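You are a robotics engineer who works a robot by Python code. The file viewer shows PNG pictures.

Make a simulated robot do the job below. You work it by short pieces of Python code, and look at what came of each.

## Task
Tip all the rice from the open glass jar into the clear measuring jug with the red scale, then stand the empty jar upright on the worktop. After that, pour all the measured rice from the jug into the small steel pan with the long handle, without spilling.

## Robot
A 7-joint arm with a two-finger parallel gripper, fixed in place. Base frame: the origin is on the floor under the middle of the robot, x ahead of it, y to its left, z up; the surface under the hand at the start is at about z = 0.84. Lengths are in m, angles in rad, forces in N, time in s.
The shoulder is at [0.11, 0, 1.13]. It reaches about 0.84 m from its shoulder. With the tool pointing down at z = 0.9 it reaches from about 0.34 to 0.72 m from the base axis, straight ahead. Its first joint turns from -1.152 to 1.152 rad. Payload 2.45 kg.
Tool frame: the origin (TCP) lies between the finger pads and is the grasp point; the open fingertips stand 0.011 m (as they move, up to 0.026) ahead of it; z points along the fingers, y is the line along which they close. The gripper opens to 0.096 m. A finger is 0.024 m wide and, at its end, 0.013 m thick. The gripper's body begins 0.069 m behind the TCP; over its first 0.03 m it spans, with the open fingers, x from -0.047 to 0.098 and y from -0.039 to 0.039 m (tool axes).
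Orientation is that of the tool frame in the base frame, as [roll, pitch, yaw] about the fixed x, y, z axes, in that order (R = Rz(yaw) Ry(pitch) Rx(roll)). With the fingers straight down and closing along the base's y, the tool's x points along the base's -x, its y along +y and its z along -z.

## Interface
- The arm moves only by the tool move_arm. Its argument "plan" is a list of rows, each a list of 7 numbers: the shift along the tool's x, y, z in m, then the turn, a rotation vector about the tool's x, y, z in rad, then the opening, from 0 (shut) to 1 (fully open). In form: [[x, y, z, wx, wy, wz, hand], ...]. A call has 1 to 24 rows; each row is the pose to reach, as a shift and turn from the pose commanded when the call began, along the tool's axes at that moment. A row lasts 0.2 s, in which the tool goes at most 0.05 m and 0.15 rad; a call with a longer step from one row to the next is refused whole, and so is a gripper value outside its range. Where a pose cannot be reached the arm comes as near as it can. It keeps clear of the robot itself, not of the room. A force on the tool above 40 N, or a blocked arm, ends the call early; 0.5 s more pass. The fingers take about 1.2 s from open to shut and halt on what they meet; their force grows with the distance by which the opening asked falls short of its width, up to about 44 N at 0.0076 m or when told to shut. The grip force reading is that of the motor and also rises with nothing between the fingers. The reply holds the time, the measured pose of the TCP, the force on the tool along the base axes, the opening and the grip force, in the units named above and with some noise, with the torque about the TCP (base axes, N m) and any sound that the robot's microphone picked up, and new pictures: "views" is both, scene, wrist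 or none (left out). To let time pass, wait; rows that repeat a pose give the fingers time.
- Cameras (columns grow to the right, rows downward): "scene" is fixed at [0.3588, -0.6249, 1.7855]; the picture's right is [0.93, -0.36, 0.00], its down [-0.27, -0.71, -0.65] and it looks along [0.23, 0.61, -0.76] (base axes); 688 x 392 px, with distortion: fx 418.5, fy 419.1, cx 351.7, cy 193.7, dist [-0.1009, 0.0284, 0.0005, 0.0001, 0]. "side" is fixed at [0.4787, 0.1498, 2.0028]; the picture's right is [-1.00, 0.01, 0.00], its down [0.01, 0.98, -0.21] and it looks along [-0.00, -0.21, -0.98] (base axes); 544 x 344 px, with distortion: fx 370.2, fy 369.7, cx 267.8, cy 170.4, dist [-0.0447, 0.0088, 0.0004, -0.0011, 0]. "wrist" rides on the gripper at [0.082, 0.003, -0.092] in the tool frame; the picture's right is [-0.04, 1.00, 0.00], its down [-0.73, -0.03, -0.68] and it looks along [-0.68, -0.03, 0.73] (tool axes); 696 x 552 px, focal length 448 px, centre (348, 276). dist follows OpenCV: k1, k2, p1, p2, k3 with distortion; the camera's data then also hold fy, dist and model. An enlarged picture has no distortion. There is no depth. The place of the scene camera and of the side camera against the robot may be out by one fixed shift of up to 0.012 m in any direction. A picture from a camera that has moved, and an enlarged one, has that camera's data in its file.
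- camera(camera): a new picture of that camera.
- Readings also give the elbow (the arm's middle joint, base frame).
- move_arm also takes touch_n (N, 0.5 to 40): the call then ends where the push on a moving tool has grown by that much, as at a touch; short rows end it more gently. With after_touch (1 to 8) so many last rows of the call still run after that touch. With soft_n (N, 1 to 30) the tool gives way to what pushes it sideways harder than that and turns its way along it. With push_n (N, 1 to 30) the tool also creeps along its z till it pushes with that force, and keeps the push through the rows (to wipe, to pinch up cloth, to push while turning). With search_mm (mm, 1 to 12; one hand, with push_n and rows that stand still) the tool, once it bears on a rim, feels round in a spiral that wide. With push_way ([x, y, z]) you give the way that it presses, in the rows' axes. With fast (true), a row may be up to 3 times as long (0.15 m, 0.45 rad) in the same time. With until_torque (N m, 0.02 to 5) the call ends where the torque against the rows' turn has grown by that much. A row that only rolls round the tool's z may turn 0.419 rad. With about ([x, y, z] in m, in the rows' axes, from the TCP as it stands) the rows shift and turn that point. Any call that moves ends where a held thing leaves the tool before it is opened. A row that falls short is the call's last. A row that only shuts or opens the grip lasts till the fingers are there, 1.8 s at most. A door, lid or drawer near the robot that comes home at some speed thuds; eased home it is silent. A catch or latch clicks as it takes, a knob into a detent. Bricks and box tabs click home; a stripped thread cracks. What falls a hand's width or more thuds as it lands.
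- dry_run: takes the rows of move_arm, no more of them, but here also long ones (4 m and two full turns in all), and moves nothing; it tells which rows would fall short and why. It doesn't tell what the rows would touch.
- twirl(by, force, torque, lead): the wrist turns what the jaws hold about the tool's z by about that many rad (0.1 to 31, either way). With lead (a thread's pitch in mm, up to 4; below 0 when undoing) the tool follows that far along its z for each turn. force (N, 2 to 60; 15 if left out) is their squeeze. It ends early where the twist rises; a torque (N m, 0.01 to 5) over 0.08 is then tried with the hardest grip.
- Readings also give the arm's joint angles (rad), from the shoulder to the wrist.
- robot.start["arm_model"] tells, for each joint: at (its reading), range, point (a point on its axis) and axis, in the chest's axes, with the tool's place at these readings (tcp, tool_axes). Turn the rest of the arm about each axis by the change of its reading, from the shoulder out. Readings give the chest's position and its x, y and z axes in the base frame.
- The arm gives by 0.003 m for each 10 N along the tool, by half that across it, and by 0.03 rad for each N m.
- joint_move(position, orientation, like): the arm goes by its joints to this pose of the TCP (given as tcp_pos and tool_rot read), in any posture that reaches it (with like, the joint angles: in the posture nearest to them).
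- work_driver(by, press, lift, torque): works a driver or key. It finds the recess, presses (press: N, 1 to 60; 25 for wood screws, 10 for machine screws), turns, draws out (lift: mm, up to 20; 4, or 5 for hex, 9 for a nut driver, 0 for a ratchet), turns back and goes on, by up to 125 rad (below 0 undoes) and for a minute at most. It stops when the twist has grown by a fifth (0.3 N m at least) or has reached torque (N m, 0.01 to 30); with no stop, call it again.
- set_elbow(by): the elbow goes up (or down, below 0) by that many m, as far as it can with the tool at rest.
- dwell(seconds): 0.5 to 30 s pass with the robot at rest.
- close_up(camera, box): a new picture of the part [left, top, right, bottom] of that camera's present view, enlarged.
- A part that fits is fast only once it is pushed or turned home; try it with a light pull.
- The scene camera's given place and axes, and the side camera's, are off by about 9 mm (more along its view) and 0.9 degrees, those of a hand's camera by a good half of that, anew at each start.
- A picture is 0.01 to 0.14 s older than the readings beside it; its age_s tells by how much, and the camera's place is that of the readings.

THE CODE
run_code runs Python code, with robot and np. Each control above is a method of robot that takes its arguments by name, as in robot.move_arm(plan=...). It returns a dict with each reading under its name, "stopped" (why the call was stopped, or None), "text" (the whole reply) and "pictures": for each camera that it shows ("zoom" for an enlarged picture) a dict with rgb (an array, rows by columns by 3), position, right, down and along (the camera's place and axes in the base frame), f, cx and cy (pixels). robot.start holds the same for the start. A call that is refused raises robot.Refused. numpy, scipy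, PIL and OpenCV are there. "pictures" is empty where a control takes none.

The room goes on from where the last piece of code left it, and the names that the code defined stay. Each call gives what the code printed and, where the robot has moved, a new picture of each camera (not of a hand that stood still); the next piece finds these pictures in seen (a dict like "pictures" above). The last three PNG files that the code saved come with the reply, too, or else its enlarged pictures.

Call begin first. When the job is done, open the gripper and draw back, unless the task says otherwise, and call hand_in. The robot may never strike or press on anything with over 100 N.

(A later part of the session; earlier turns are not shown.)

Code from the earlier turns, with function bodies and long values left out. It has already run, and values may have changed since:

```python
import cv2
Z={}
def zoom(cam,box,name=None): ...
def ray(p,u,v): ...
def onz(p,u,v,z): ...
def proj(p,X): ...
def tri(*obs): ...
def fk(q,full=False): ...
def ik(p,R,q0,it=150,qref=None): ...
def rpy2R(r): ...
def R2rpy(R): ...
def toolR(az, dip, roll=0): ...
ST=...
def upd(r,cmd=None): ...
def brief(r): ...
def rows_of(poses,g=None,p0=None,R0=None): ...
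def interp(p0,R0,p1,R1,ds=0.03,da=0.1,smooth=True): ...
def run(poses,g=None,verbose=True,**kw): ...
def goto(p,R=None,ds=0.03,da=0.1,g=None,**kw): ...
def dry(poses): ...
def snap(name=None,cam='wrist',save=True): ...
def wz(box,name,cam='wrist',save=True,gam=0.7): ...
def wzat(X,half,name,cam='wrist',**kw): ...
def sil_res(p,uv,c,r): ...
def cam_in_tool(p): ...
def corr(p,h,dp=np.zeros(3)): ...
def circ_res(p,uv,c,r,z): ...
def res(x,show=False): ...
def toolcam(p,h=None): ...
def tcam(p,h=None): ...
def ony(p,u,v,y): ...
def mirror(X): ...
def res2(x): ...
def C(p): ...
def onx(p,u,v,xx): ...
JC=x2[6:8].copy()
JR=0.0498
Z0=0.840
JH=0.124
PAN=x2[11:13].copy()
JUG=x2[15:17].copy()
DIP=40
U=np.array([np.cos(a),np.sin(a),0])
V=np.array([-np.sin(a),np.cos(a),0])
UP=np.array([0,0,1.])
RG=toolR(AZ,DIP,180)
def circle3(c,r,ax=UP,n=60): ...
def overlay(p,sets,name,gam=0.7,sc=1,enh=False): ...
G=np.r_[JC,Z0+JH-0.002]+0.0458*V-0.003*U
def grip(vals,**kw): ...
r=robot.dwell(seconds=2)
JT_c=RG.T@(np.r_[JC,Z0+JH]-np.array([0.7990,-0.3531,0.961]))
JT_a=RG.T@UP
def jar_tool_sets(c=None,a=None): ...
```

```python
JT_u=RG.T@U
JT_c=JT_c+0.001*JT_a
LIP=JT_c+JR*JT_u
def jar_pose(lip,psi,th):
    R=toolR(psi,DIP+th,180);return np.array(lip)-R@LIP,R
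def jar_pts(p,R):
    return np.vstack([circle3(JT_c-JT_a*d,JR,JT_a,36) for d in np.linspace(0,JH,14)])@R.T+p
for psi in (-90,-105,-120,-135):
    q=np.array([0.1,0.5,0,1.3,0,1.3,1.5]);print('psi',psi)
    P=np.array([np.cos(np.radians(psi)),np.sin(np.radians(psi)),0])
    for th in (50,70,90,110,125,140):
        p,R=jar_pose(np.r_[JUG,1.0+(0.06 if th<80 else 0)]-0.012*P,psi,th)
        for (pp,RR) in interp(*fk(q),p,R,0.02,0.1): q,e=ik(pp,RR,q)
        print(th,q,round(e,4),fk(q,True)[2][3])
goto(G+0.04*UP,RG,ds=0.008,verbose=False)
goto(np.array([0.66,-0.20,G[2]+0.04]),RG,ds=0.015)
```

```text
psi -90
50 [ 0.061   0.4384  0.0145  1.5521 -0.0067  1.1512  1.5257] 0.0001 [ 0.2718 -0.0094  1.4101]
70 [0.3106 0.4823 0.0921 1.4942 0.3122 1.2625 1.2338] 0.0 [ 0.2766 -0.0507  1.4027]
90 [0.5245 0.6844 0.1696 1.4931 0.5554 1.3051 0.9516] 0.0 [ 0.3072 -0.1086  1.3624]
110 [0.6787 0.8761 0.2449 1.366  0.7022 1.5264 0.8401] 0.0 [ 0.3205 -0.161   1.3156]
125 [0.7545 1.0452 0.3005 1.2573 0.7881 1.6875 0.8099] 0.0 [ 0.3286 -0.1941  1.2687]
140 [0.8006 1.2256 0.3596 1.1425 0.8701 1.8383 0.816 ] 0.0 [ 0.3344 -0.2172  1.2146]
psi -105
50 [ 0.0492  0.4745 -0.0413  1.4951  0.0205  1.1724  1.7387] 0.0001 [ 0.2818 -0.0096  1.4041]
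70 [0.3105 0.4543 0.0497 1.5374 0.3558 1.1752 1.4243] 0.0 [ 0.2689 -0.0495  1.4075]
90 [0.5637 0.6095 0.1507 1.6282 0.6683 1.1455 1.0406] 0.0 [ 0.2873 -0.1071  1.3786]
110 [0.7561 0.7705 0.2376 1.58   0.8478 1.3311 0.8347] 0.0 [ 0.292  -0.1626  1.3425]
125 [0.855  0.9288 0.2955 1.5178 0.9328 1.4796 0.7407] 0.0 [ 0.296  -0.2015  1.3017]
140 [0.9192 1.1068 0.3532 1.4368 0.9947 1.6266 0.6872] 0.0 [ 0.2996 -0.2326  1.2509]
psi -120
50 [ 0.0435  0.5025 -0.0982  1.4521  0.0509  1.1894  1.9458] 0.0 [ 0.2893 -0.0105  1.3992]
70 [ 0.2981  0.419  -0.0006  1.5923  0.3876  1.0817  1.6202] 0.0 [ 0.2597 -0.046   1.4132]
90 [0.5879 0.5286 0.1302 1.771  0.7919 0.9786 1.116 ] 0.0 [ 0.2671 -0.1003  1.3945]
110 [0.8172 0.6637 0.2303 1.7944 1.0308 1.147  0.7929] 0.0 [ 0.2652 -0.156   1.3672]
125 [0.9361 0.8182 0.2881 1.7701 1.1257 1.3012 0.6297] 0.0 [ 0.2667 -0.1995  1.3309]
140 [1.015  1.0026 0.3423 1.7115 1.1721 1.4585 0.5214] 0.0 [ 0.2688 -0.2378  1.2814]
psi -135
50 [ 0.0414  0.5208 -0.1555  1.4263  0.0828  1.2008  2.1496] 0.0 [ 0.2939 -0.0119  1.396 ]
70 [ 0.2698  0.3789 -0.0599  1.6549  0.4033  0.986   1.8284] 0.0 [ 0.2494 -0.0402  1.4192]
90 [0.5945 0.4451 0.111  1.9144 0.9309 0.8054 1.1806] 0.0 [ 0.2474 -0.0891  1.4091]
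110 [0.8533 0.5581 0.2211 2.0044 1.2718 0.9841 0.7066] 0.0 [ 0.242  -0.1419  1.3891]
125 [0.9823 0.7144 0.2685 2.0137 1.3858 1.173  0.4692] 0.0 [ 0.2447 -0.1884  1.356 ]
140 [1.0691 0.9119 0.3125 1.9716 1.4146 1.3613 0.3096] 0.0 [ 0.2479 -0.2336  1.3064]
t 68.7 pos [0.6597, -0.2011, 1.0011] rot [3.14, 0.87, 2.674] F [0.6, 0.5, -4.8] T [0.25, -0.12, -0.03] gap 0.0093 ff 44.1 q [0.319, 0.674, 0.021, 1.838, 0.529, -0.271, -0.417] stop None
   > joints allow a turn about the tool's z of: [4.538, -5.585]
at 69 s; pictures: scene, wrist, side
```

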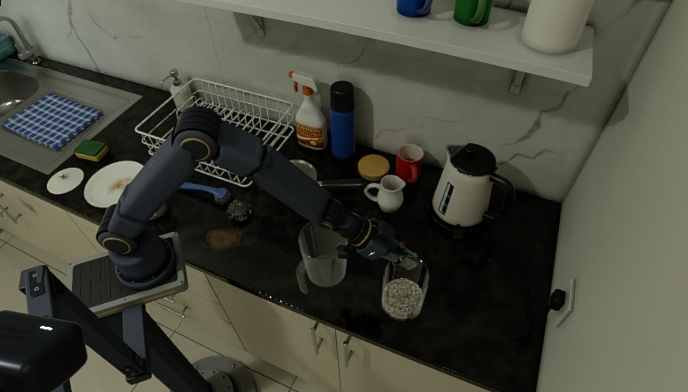

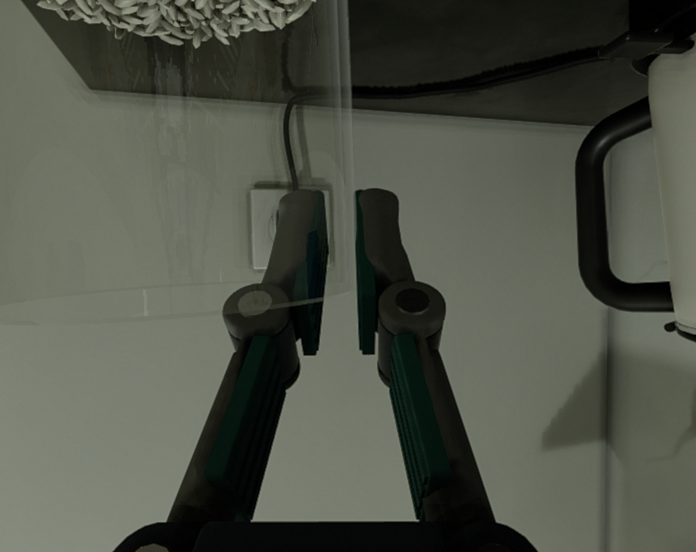

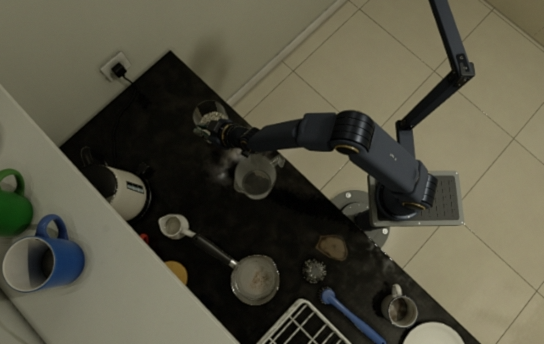

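```python
def boxpts(lo,hi,st=0.01):
    g=[np.linspace(a,b,max(2,int(np.ceil((b-a)/st))+1)) for a,b in zip(lo,hi)]
    return np.stack(np.meshgrid(*g,indexing='ij'),-1).reshape(-1,3)
HAND=np.vstack([boxpts([0.055,-0.024,-0.125],[0.10,0.026,-0.069]),boxpts([-0.047,-0.04,-0.125],[0.035,0.04,-0.069]),boxpts([0.03,-0.01,-0.15],[0.08,0.01,-0.10]),
  np.vstack([circle3([0,0,z],0.048,UP,16) for z in np.linspace(-0.125,-0.26,8)]),boxpts([-0.016,-0.03,-0.069],[0.016,0.03,-0.02]),boxpts([-0.012,-0.02,-0.02],[0.012,0.02,0.025])])
def cyl_clear(X,c,r,ztop,hollow=False):
    d=np.linalg.norm(X[:,:2]-c,axis=1)-r;dz=X[:,2]-ztop
    if hollow: d=np.abs(d+0.002)-0.002
    return np.min(np.where(dz>0,np.hypot(np.maximum(d,0),dz),d))
def clear(poses,held=None):
    out={}
    for p,R in poses:
        X=HAND@R.T+p
        sets={'hand':X}
        if held is not None: sets['held']=held(p,R)
        for n,Y in sets.items():
            for o,(c,r,zt,ho) in OBST.items():
                out[n+'-'+o]=min(out.get(n+'-'+o,9),cyl_clear(Y,np.array(c),r,zt,ho))
            out[n+'-table']=min(out.get(n+'-table',9),Y[:,2].min()-Z0)
    print({k:round(float(v),3) for k,v in out.items() if v<0.08})
OBST={'jug':(JUG,0.059,0.987,True),'spout':([0.560,-0.035],0.015,0.987,False),'jughandle':([0.44,-0.12],0.02,0.975,False),'kettle':([0.87,-0.02],0.10,1.10,False),'pan':(PAN,0.069,0.91,True),'creamer':([0.745,0.085],0.05,0.95,False)}
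clear([(ST['p'],ST['R'])],jar_pts)
p1=np.array([0.665,-0.24,1.0]);R50=toolR(-27,90,180);p2=np.array([0.655,-0.24,0.99])
path=interp(ST['p'],ST['R'],p1,RG,0.01)+interp(p1,RG,p2,R50,0.01,0.05)
clear(path[6:],jar_pts)
run(path)
r=robot.dwell(seconds=2);brief(r);upd(r,(ST['p'],ST['R']))
snap('we',save=False);overlay(tcam(Z['we']),jar_tool_sets(),'ov',enh=True)
wzat(ST['p']-0.04*UP-0.05*U,0.12,'sc_a','scene')
```

```text
{'hand-jug': 0.001, 'hand-spout': 0.063, 'hand-jughandle': 0.061, 'held-table': 0.042}
{'hand-jug': 0.025, 'held-jug': 0.073, 'held-table': 0.024}
t 76.9 pos [0.6536, -0.2412, 0.9889] rot [3.141, 0.005, 2.668] F [0.5, -0.7, -5.9] T [0.06, -0.41, -0.01] gap 0.0093 ff 44.2 q [0.267, 1.129, -0.452, 0.719, 0.417, 1.351, -0.094] stop None
   > joints allow a turn about the tool's z of: [3.142, -3.142]
t 79.0 pos [0.6536, -0.2411, 0.9891] rot [3.141, 0.005, 2.668] F [-0.4, -0.2, -5.9] T [0.08, -0.4, 0.02] gap 0.0093 ff 43.7 q [0.267, 1.131, -0.452, 0.716, 0.417, 1.354, -0.093] stop None
   > mean force: [-0.07, 0.03, -5.61]
at 79 s; pictures: scene, wrist, side, ov.png, sc_a.png
```

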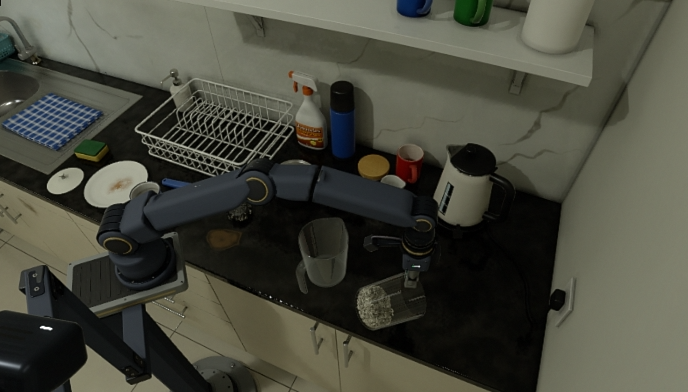

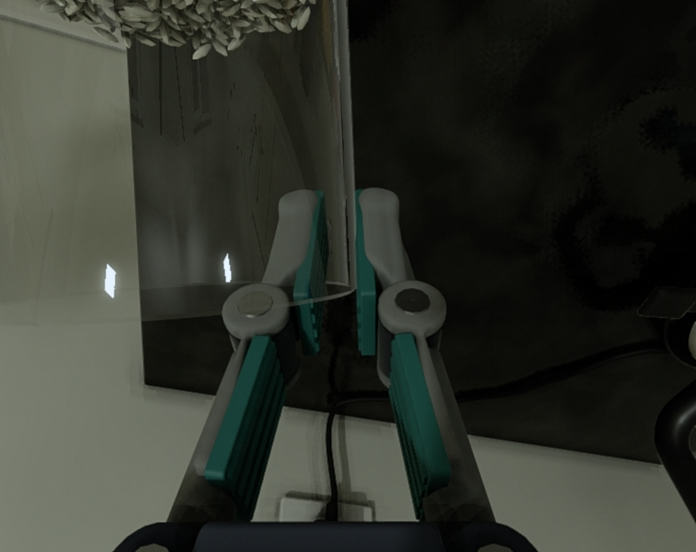

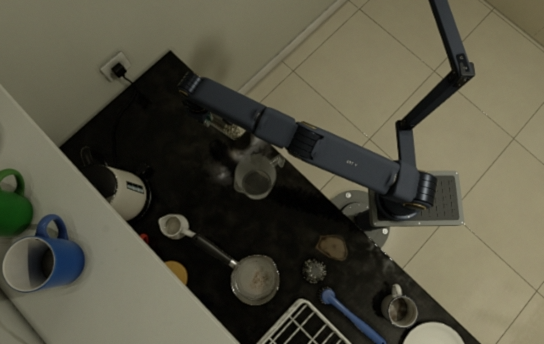

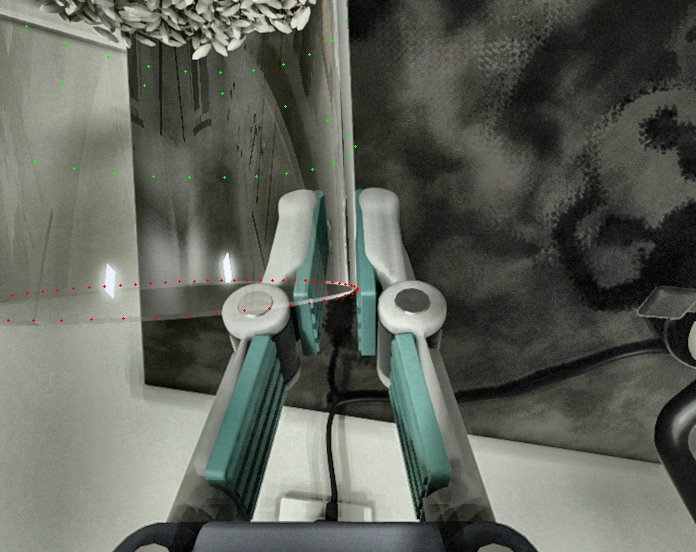

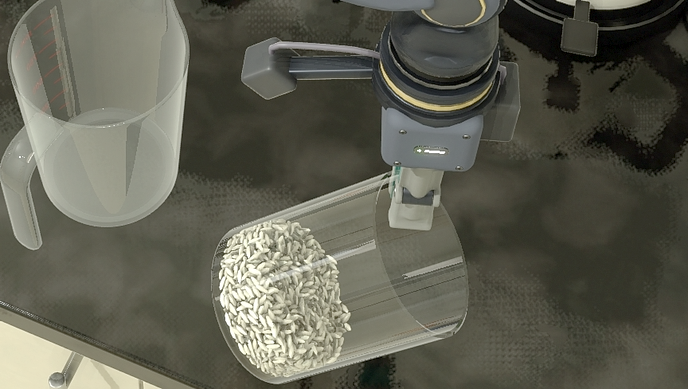

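```python
pz=wz([260,200,390,310],'sc_jug2','scene',save=False)
def shift(a,b,box):
    x0,y0,x1,y1=box
    A=cv2.cvtColor(a,cv2.COLOR_RGB2GRAY).astype(np.float32);B=cv2.cvtColor(b,cv2.COLOR_RGB2GRAY).astype(np.float32)
    m=cv2.matchTemplate(B[max(0,y0-15):y1+15,max(0,x0-15):x1+15],A[y0:y1,x0:x1],cv2.TM_CCOEFF_NORMED)
    _,mx,_,loc=cv2.minMaxLoc(m);return loc[0]-min(15,x0),loc[1]-min(15,y0),round(mx,3)
print('jug shift px',shift(Z['sc_jug']['rgb'],pz['rgb'],(235,55,435,335)))
PSI=-115;P=np.array([np.cos(np.radians(PSI)),np.sin(np.radians(PSI)),0])
def lipz(th):
    t=np.radians(th)
    return 0.987+0.010+(min(JH*np.cos(t),0.066/np.tan(t)) if th<90 else 0)
pa=np.array([0.62,-0.21,1.14])
pb,Rb=jar_pose(np.r_[JUG,1.10]-0.012*P,PSI,50)
path=interp(ST['p'],ST['R'],pa,ST['R'],0.015)+interp(pa,ST['R'],pb,Rb,0.015,0.06)
clear(path,jar_pts)
run(path)
pour=[jar_pose(np.r_[JUG,lipz(th)]-0.012*P,PSI,th) for th in range(55,141,5)]
clear(pour,jar_pts);dry(pour)
```

```text
jug shift px (0, 0, 0.997)
{'held-jug': 0.034, 'held-spout': 0.034, 'held-jughandle': 0.069, 'held-table': 0.034}
t 91.0 pos [0.5692, -0.0457, 1.1364] rot [-3.139, -0.003, 1.133] F [0.6, 0.2, -5.9] T [-0.39, -0.13, 0.01] gap 0.0093 ff 43.9 q [-0.45, 0.597, -0.883, 1.381, 0.463, 1.379, 1.574] stop None
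   > joints allow a turn about the tool's z of: [1.745, -5.061]
{'hand-jug': 0.031, 'hand-spout': 0.039, 'hand-jughandle': 0.034, 'held-jug': 0.01, 'held-spout': 0.012, 'held-jughandle': 0.059}
every row is in reach
at 91 s; pictures: scene, wrist, side, 102_zoom.png
```

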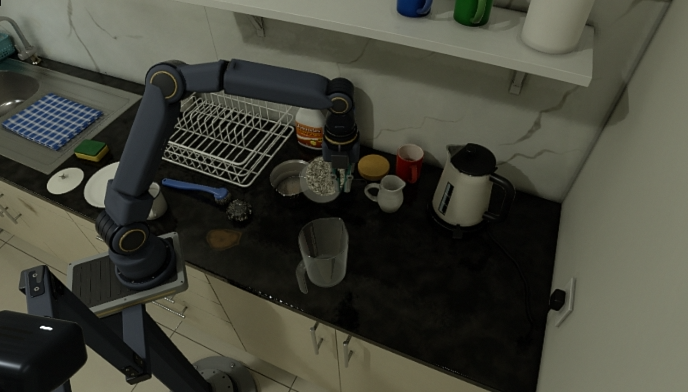

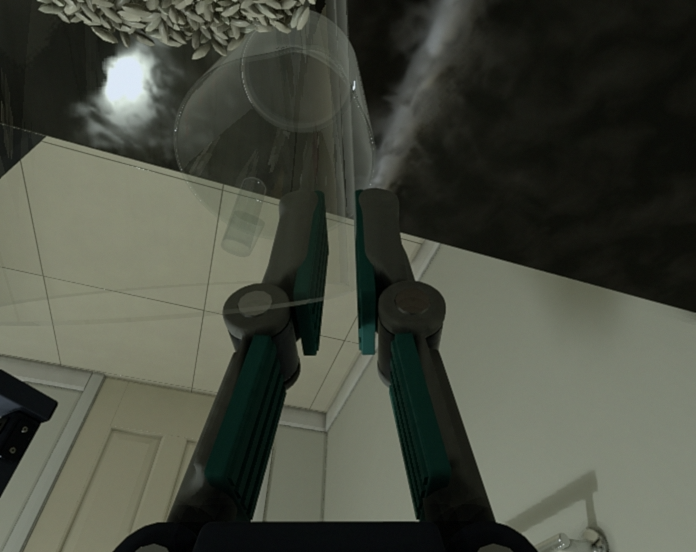

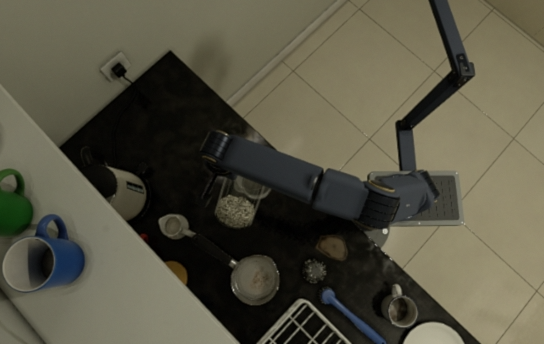

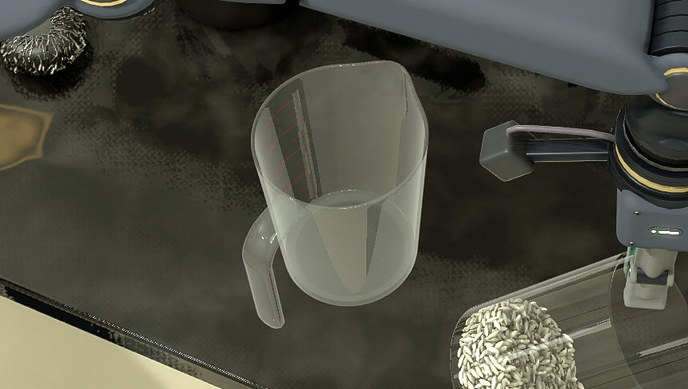

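```python
OFF=0.014
def pour_path(t0,t1,step,pose_fn):
    n=max(1,int(np.ceil(abs(t1-t0)/step)));return [pose_fn(t) for t in np.linspace(t0,t1,n+1)[1:]]
def jp(th): return jar_pose(np.r_[JUG,lipz(th)]-OFF*P,PSI,th)
run(interp(ST['p'],ST['R'],*jp(55),0.008,0.04),verbose=False)
run(pour_path(55,75,1.2,jp))
def look(tag='a'):
    p=snap('wp',save=False)
    ring=circle3(np.r_[JUG,0.987],0.059)
    jr=circle3(JT_c,JR,JT_a)@ST['mR'].T+ST['mp']
    overlay(C(p),[ring,jr],'ov',enh=False,gam=0.6)
    wzat(np.r_[JUG,1.0],0.13,'sc_'+tag,'scene');wzat(np.r_[JUG,1.0]-0.03*P,0.11,'sd_'+tag,'side')
look()
```

```text
t 97.2 pos [0.5639, -0.0618, 1.0631] rot [-3.14, -0.438, 1.133] F [0.6, 0.2, -5.0] T [-0.46, -0.08, -0.02] gap 0.0093 ff 43.9 q [-0.14, 0.578, -0.668, 1.669, 0.867, 1.182, 1.141] stop None
   > joints allow a turn about the tool's z of: [2.094, -5.061]
at 98 s; pictures: scene, wrist, side, ov.png, sc_a.png, sd_a.png
```

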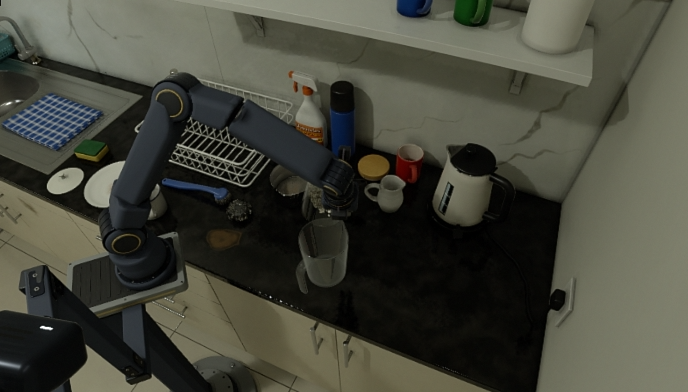

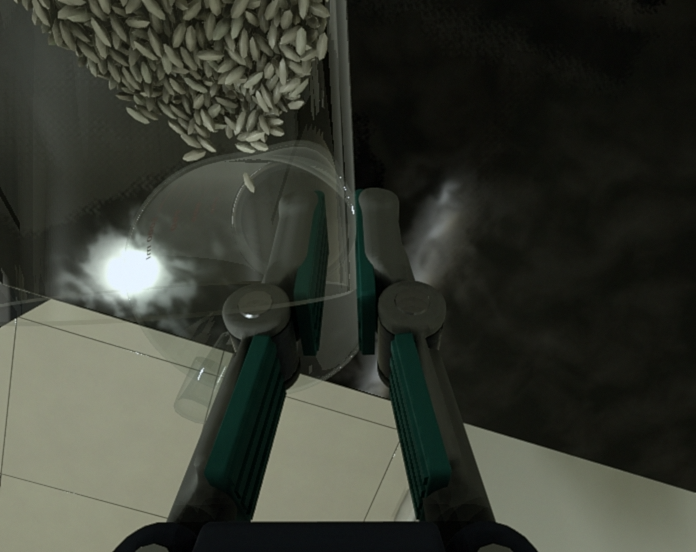

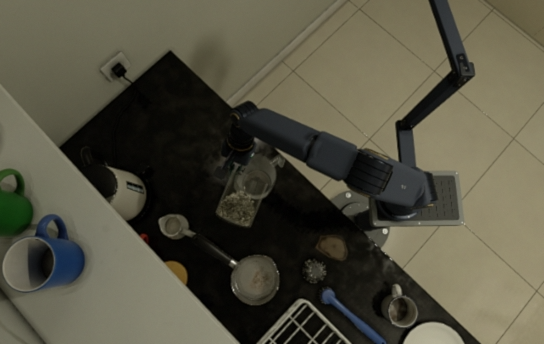

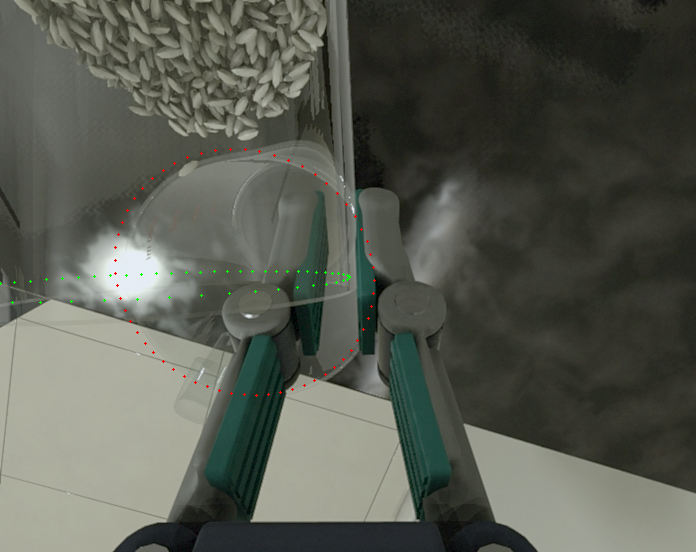

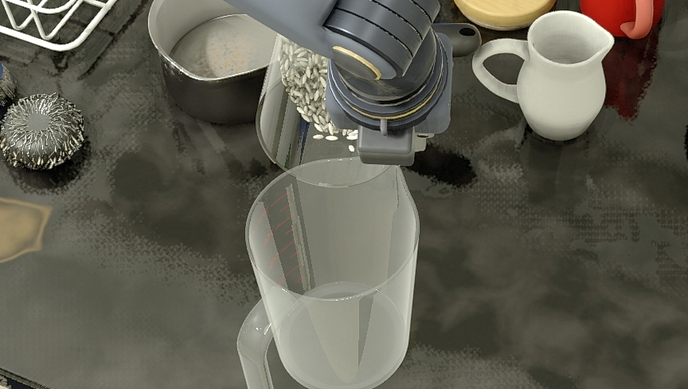

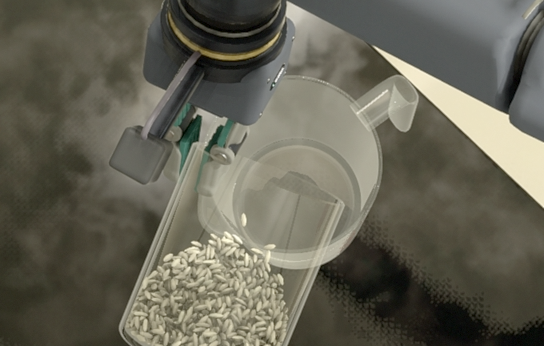

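```python
def wt(s=1.5):
    r=robot.dwell(seconds=s);upd(r,(ST['p'],ST['R']))
    m=[l for l in r['text'].split('\n') if 'mean force' in l or 'sound' in l or 'hear' in l]
    print('t',r['clock'],m,'T',r['ft_torque'],'gap',r['finger_gap'],'q',r['joint angles']);return r
def look(tag='a',ring=None):
    p=snap('wp',save=False)
    overlay(tcam(p),[circle3(JT_c,JR,JT_a)],'ov',enh=False,gam=0.6)
    wzat(np.r_[JUG,0.96],0.14,'sc_'+tag,'scene');wzat(np.r_[JUG,1.0]-0.03*P,0.11,'sd_'+tag,'side')
run(pour_path(75,88,0.55,jp));wt()
look()
```

```text
t 103.8 pos [0.5574, -0.0728, 1.051] rot [3.141, -0.666, 1.135] F [-0.6, -0.3, -5.2] T [-0.48, -0.07, 0.02] gap 0.0093 ff 44.3 q [0.045, 0.614, -0.572, 1.723, 1.058, 1.26, 0.911] stop None
   > joints allow a turn about the tool's z of: [2.094, -4.538]
t 105.3 ['mean force: [-0.23, -0.09, -5.71]'] T [-0.44, -0.03, -0.03] gap 0.0093 q [0.045, 0.614, -0.572, 1.723, 1.058, 1.258, 0.911]
at 105 s; pictures: scene, wrist, side, ov.png, sc_a.png, sd_a.png
```

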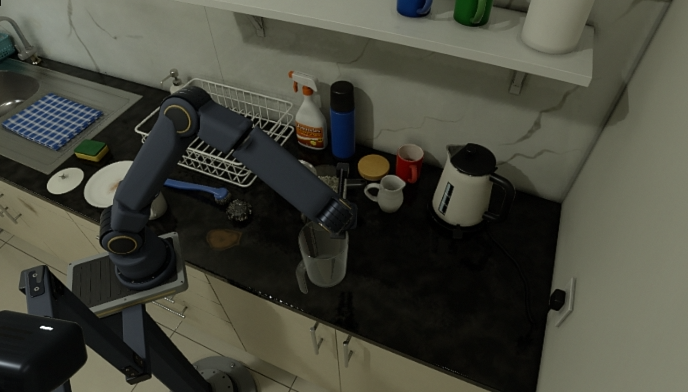

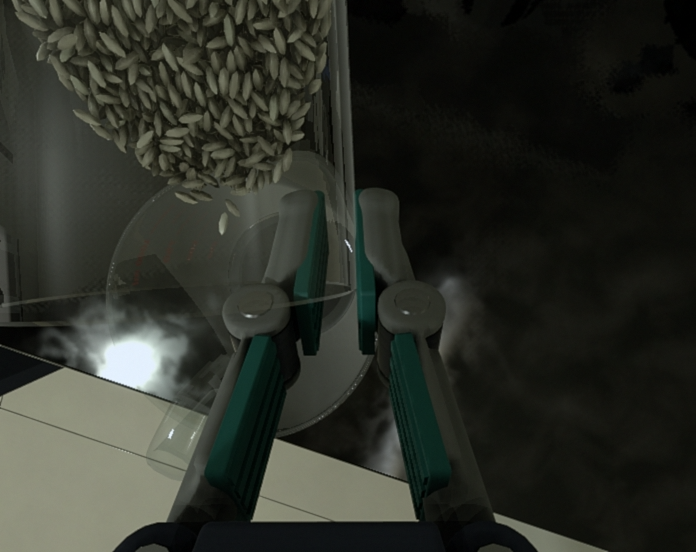

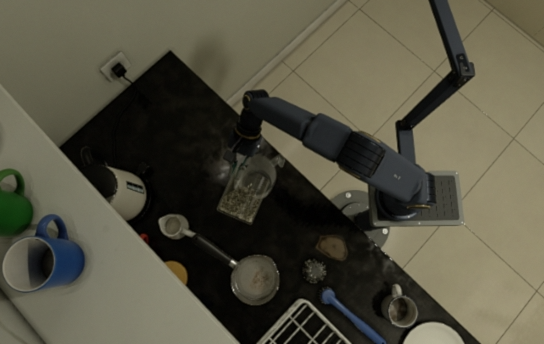

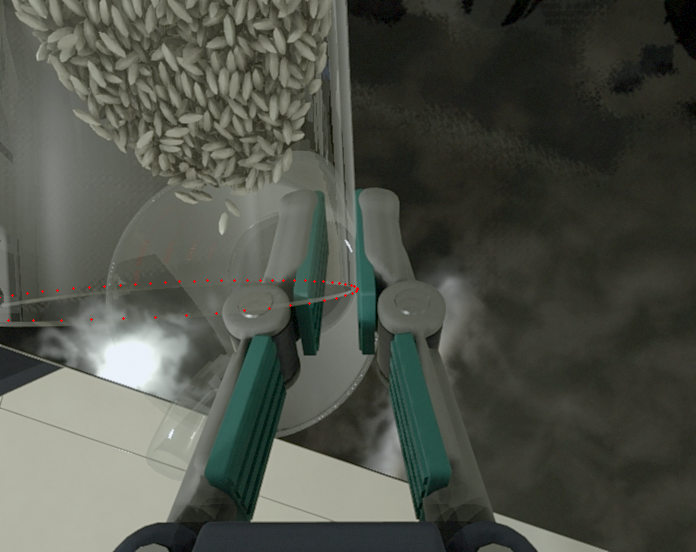

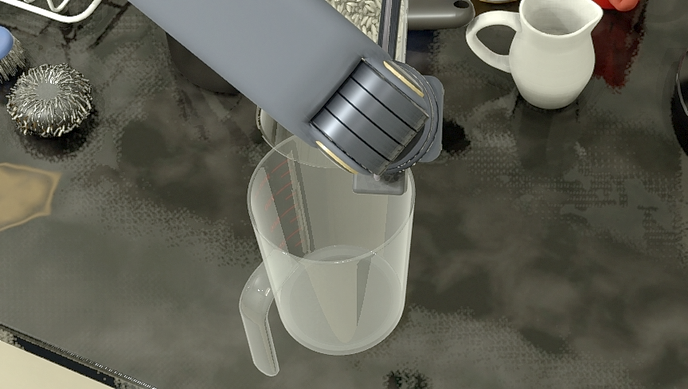

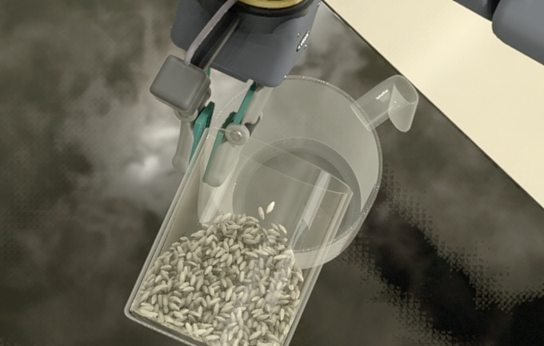

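```python
RING=circle3(np.r_[JUG,0.987],0.058,UP,120)
def ring_clear(p,R):
    X=(RING-p)@R-JT_c;h=X@JT_a;rr=np.linalg.norm(X-h[:,None]*JT_a,axis=1)
    dr=rr-JR;dh=np.maximum(h,-JH-h)
    d=np.where((dr>0)&(dh>0),np.hypot(dr,dh),np.maximum(dr,dh))
    return d.min(),cyl_clear(HAND@R.T+p,JUG,0.059,0.987,True)
for th in (90,95,100,105,110,115,120,130,140):
    print(th,[(dz,np.round(ring_clear(*jar_pose(np.r_[JUG,0.987+dz]-OFF*P,PSI,th)),3).tolist()) for dz in (0.008,0.004,0,-0.005,-0.01)])
def lipz2(th): return 0.987+np.interp(th,[88,90,100,110,120,140],[0.0123,0.010,0.004,-0.002,-0.005,-0.005])
def jp2(th): return jar_pose(np.r_[JUG,lipz2(th)]-OFF*P,PSI,th)
run(pour_path(88,100,0.5,jp2));wt()
look()
```

```text
90 [(0.008, [0.008, 0.034]), (0.004, [0.004, 0.03]), (0, [0.0, 0.026]), (-0.005, [-0.005, 0.021]), (-0.01, [-0.01, 0.016])]
95 [(0.008, [0.012, 0.034]), (0.004, [0.008, 0.03]), (0, [0.004, 0.026]), (-0.005, [-0.001, 0.021]), (-0.01, [-0.006, 0.016])]
100 [(0.008, [0.016, 0.035]), (0.004, [0.012, 0.031]), (0, [0.008, 0.027]), (-0.005, [0.003, 0.022]), (-0.01, [-0.002, 0.017])]
105 [(0.008, [0.019, 0.036]), (0.004, [0.015, 0.032]), (0, [0.011, 0.028]), (-0.005, [0.007, 0.023]), (-0.01, [0.002, 0.018])]
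110 [(0.008, [0.023, 0.036]), (0.004, [0.019, 0.032]), (0, [0.015, 0.028]), (-0.005, [0.01, 0.023]), (-0.01, [0.006, 0.018])]
115 [(0.008, [0.026, 0.036]), (0.004, [0.022, 0.032]), (0, [0.019, 0.028]), (-0.005, [0.014, 0.023]), (-0.01, [0.01, 0.018])]
120 [(0.008, [0.029, 0.036]), (0.004, [0.025, 0.032]), (0, [0.022, 0.028]), (-0.005, [0.018, 0.023]), (-0.01, [0.013, 0.018])]
130 [(0.008, [0.029, 0.035]), (0.004, [0.026, 0.031]), (0, [0.024, 0.027]), (-0.005, [0.02, 0.022]), (-0.01, [0.017, 0.017])]
140 [(0.008, [0.028, 0.029]), (0.004, [0.025, 0.025]), (0, [0.022, 0.021]), (-0.005, [0.018, 0.016]), (-0.01, [0.015, 0.011])]
t 110.6 pos [0.5533, -0.0825, 1.0436] rot [-3.141, -0.873, 1.137] F [0.1, -0.4, -5.2] T [-0.47, -0.06, -0.01] gap 0.0093 ff 43.8 q [0.201, 0.684, -0.492, 1.738, 1.194, 1.381, 0.738] stop None
   > joints allow a turn about the tool's z of: [2.269, -3.84]
t 112.2 ['mean force: [-0.01, -0.11, -5.58]'] T [-0.44, -0.11, -0.01] gap 0.0093 q [0.201, 0.682, -0.492, 1.738, 1.194, 1.381, 0.738]
at 112 s; pictures: scene, wrist, side, ov.png, sc_a.png, sd_a.png
```

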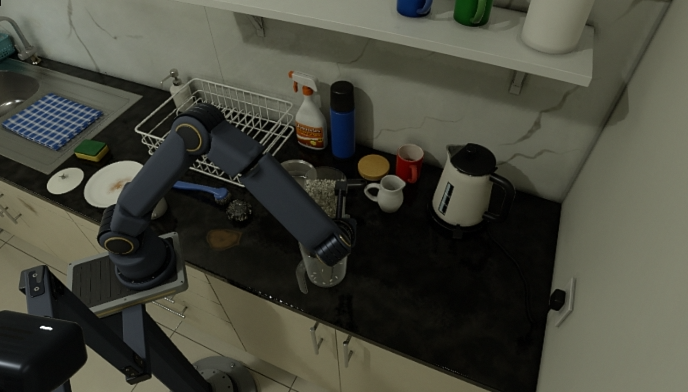

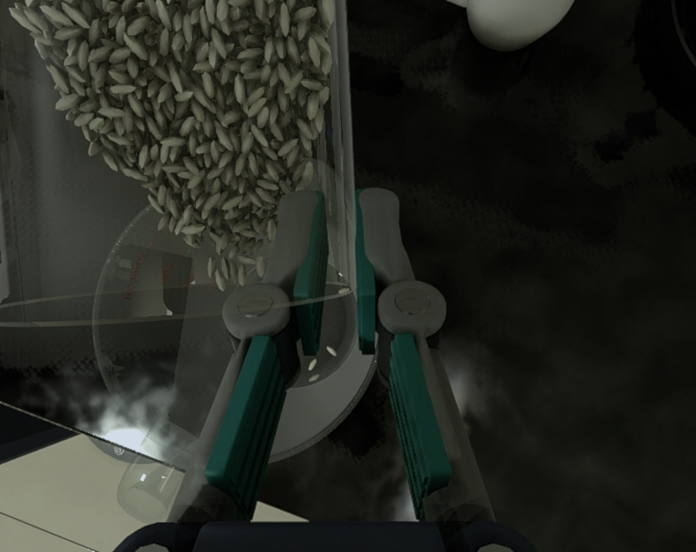

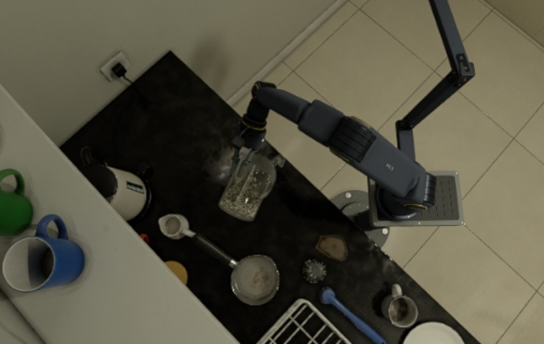

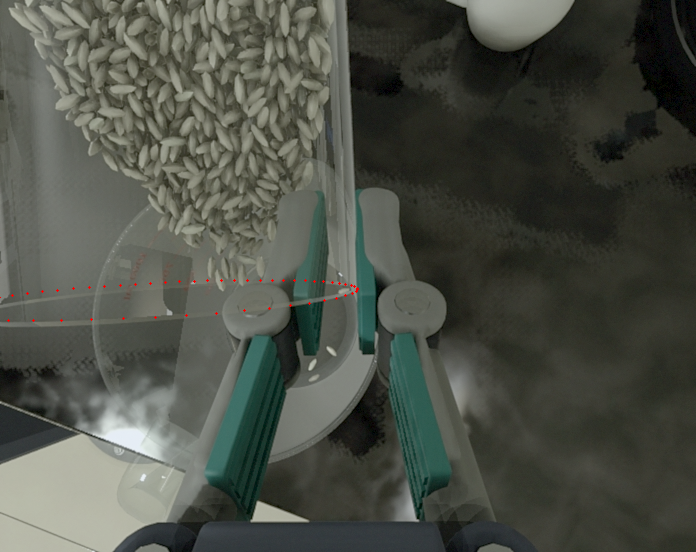

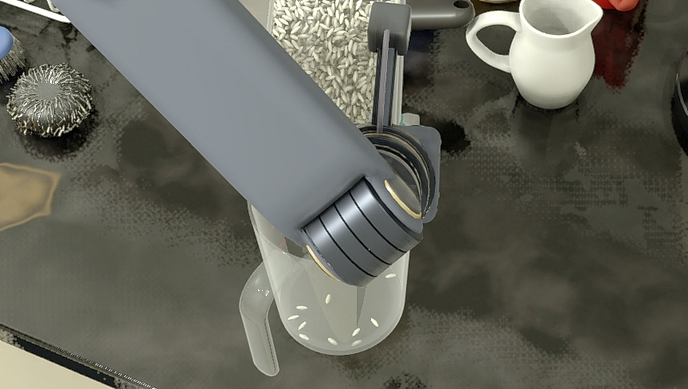

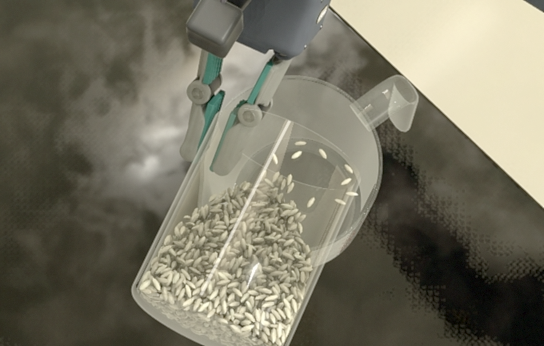

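```python
run(pour_path(100,106,0.3,jp2));wt(1)
run(pour_path(106,112,0.3,jp2));wt()
look()
```

```text
t 116.5 pos [0.5505, -0.0878, 1.0379] rot [3.14, -0.976, 1.137] F [-0.4, 0.0, -4.8] T [-0.5, -0.07, -0.01] gap 0.0093 ff 43.8 q [0.274, 0.73, -0.452, 1.737, 1.248, 1.452, 0.665] stop None
   > joints allow a turn about the tool's z of: [2.269, -3.84]
t 117.5 ['mean force: [-0.24, -0.07, -5.61]'] T [-0.48, -0.05, 0.01] gap 0.0093 q [0.274, 0.73, -0.452, 1.737, 1.248, 1.45, 0.665]
t 122.1 pos [0.5485, -0.093, 1.0346] rot [-3.139, -1.083, 1.129] F [0.4, -0.3, -4.7] T [-0.37, -0.06, -0.01] gap 0.0093 ff 44.0 q [0.346, 0.78, -0.41, 1.726, 1.295, 1.525, 0.607] stop None
   > joints allow a turn about the tool's z of: [2.443, -3.665]
t 123.6 ['mean force: [0.22, -0.09, -4.39]'] T [-0.36, -0.06, -0.02] gap 0.0093 q [0.346, 0.78, -0.41, 1.726, 1.295, 1.525, 0.607]
at 125 s; pictures: scene, wrist, side, ov.png, sc_a.png, sd_a.png
```

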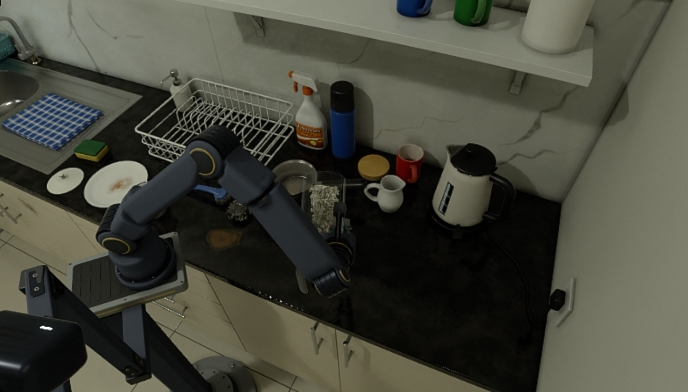

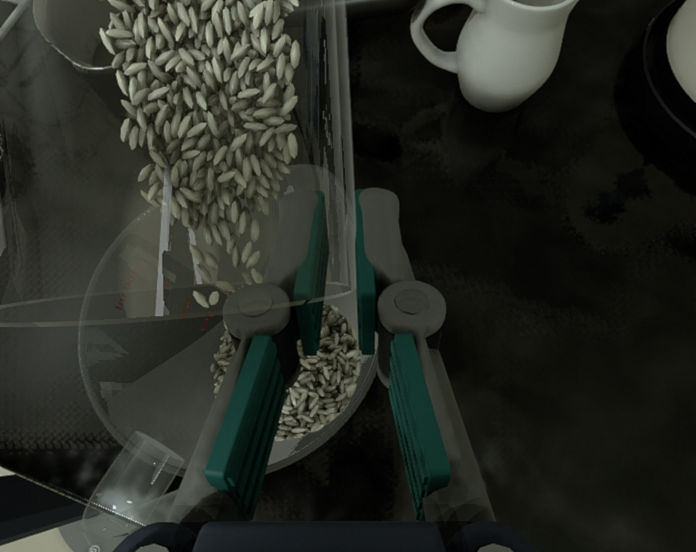

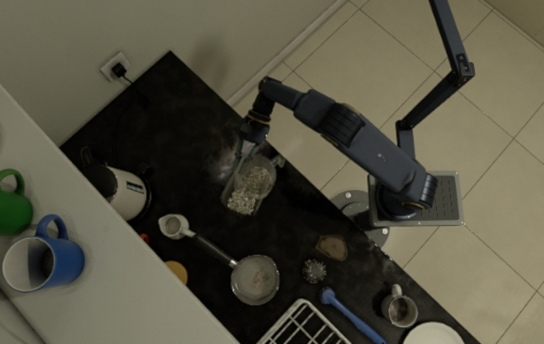

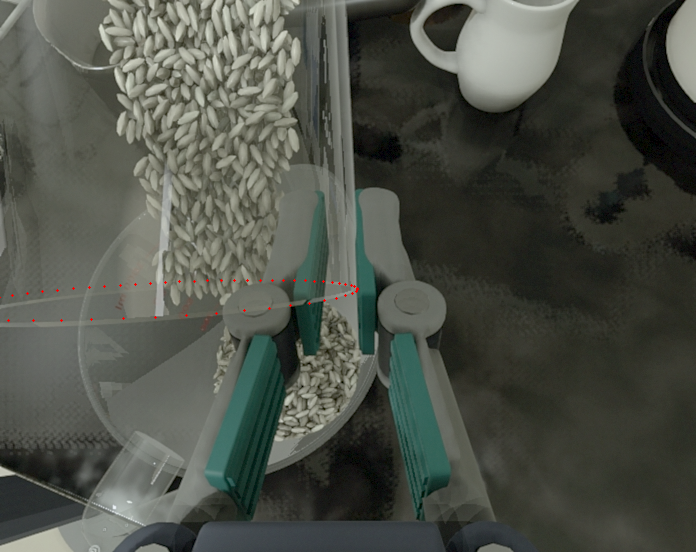

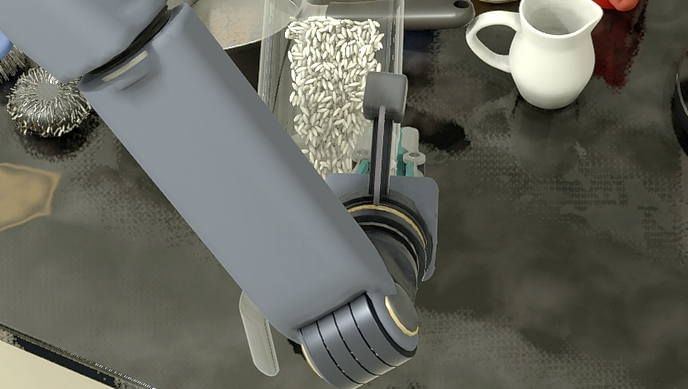

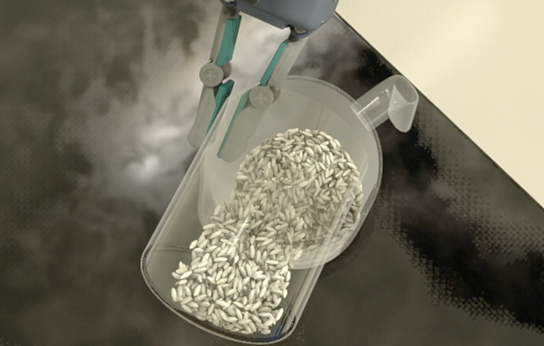

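```python
run(pour_path(112,118,0.3,jp2));wt(1.5)
run(pour_path(118,130,0.6,jp2));wt(2)
look()
```

```text
t 130.1 pos [0.5458, -0.0992, 1.0309] rot [-3.14, -1.183, 1.131] F [-0.3, 0.1, -5.0] T [-0.34, -0.08, 0.0] gap 0.0093 ff 43.8 q [0.387, 0.843, -0.398, 1.707, 1.344, 1.613, 0.553] stop None
   > joints allow a turn about the tool's z of: [2.443, -3.665]
t 131.6 ['mean force: [-0.14, 0.05, -4.39]'] T [-0.35, -0.05, 0.01] gap 0.0093 q [0.387, 0.841, -0.398, 1.707, 1.344, 1.611, 0.555]
t 135.8 pos [0.543, -0.1061, 1.0249] rot [3.128, -1.398, 1.148] F [-0.7, 0.6, -2.7] T [-0.25, -0.08, 0.01] gap 0.0093 ff 44.0 q [0.497, 0.96, -0.309, 1.658, 1.401, 1.756, 0.478] stop None
   > joints allow a turn about the tool's z of: [2.443, -3.491]
t 137.8 ['mean force: [0.0, 0.27, -3.82]'] T [-0.26, -0.08, 0.0] gap 0.0093 q [0.497, 0.96, -0.309, 1.656, 1.401, 1.758, 0.482]
at 138 s; pictures: scene, wrist, side, ov.png, sc_a.png, sd_a.png
```

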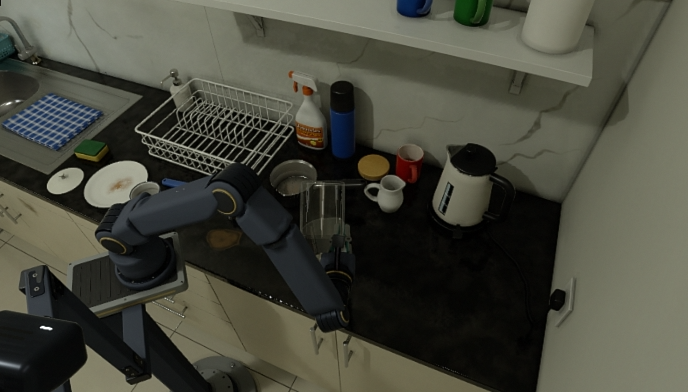

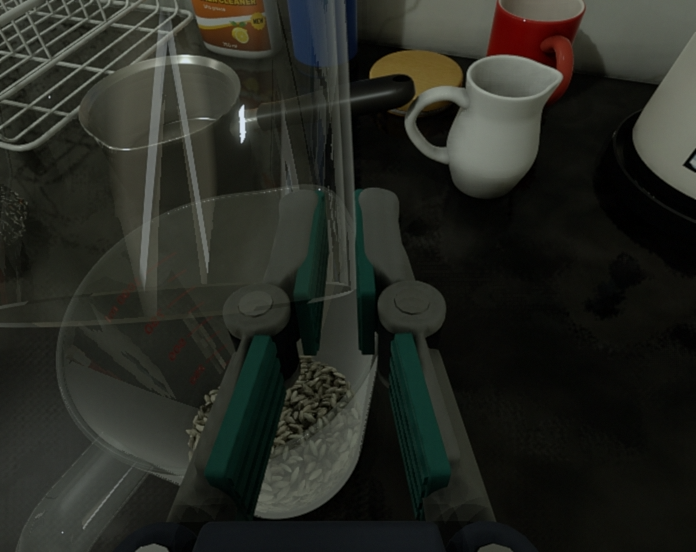

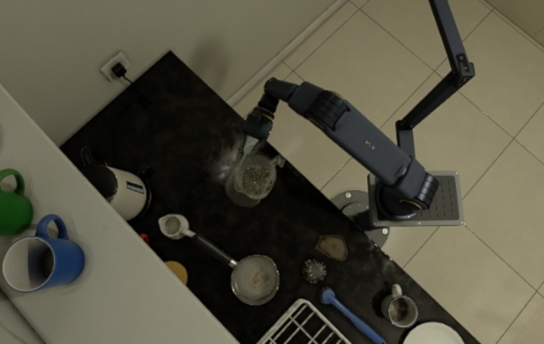

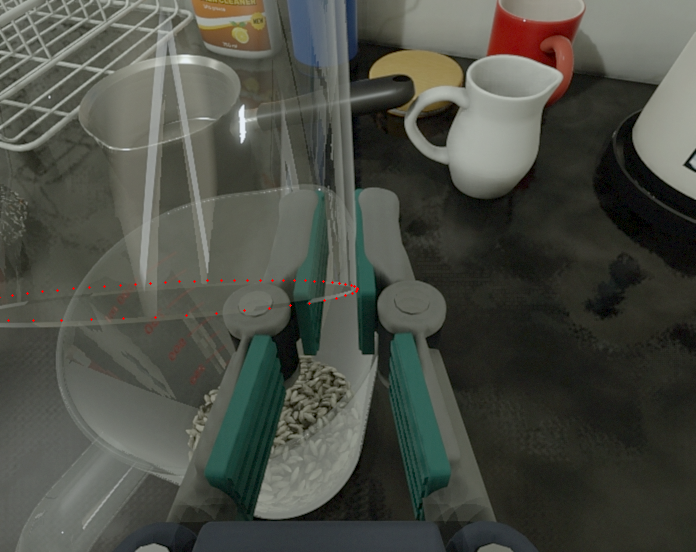

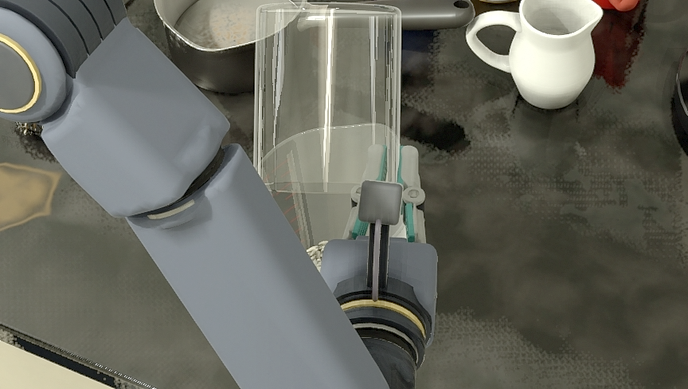

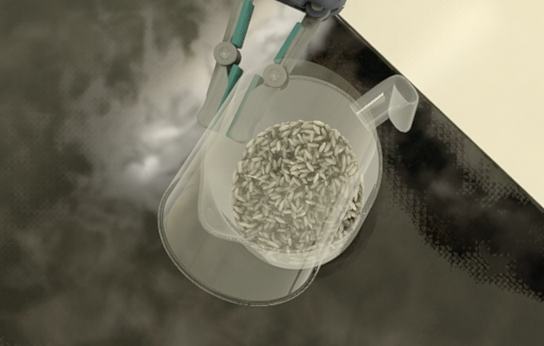

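```python
def jback(th): return jar_pose(np.r_[JUG,np.interp(th,[50,90,130],[1.11,1.05,1.02])]-OFF*P,PSI,th)
path=interp(ST['p'],ST['R'],*jback(130),0.008)+pour_path(130,50,3,jback)
pA,RA=path[-1]
pB=np.array([0.62,-0.22,1.14])
path2=interp(pA,RA,pB,R50,0.02,0.08)+interp(pB,R50,np.array([0.74,-0.31,1.08]),RG,0.02,0.07)+interp(np.array([0.74,-0.31,1.08]),RG,G+0.025*UP,RG,0.015)
clear(path+path2,jar_pts)
ok=run(path)
if ok: run(path2)
wzat(G-0.04*UP,0.1,'sc_a','scene')
p=snap('wp',save=False);overlay(tcam(p),[circle3(JT_c,JR,JT_a)],'ov',enh=True)
```

```text
{'hand-jug': 0.023, 'hand-spout': 0.041, 'hand-jughandle': 0.035, 'held-jug': 0.019, 'held-spout': 0.019, 'held-jughandle': 0.058, 'held-table': 0.027}
t 145.8 pos [0.57, -0.0442, 1.1472] rot [3.138, -0.001, 1.132] F [0.3, 0.7, -3.9] T [-0.25, -0.08, 0.0] gap 0.0093 ff 44.3 q [-0.319, 0.52, -0.641, 1.356, 0.311, 1.363, 1.688] stop None
   > joints allow a turn about the tool's z of: [1.745, -5.061]
t 159.5 pos [0.7999, -0.3541, 0.9872] rot [-3.137, 0.873, 2.673] F [-0.1, 0.9, -3.6] T [0.16, -0.11, 0.01] gap 0.0093 ff 44.3 q [0.417, 1.293, -0.197, 0.606, 0.332, 0.384, -0.166] stop None
   > joints allow a turn about the tool's z of: [3.491, -3.316]
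at 160 s; pictures: scene, wrist, side, sc_a.png, ov.png
```

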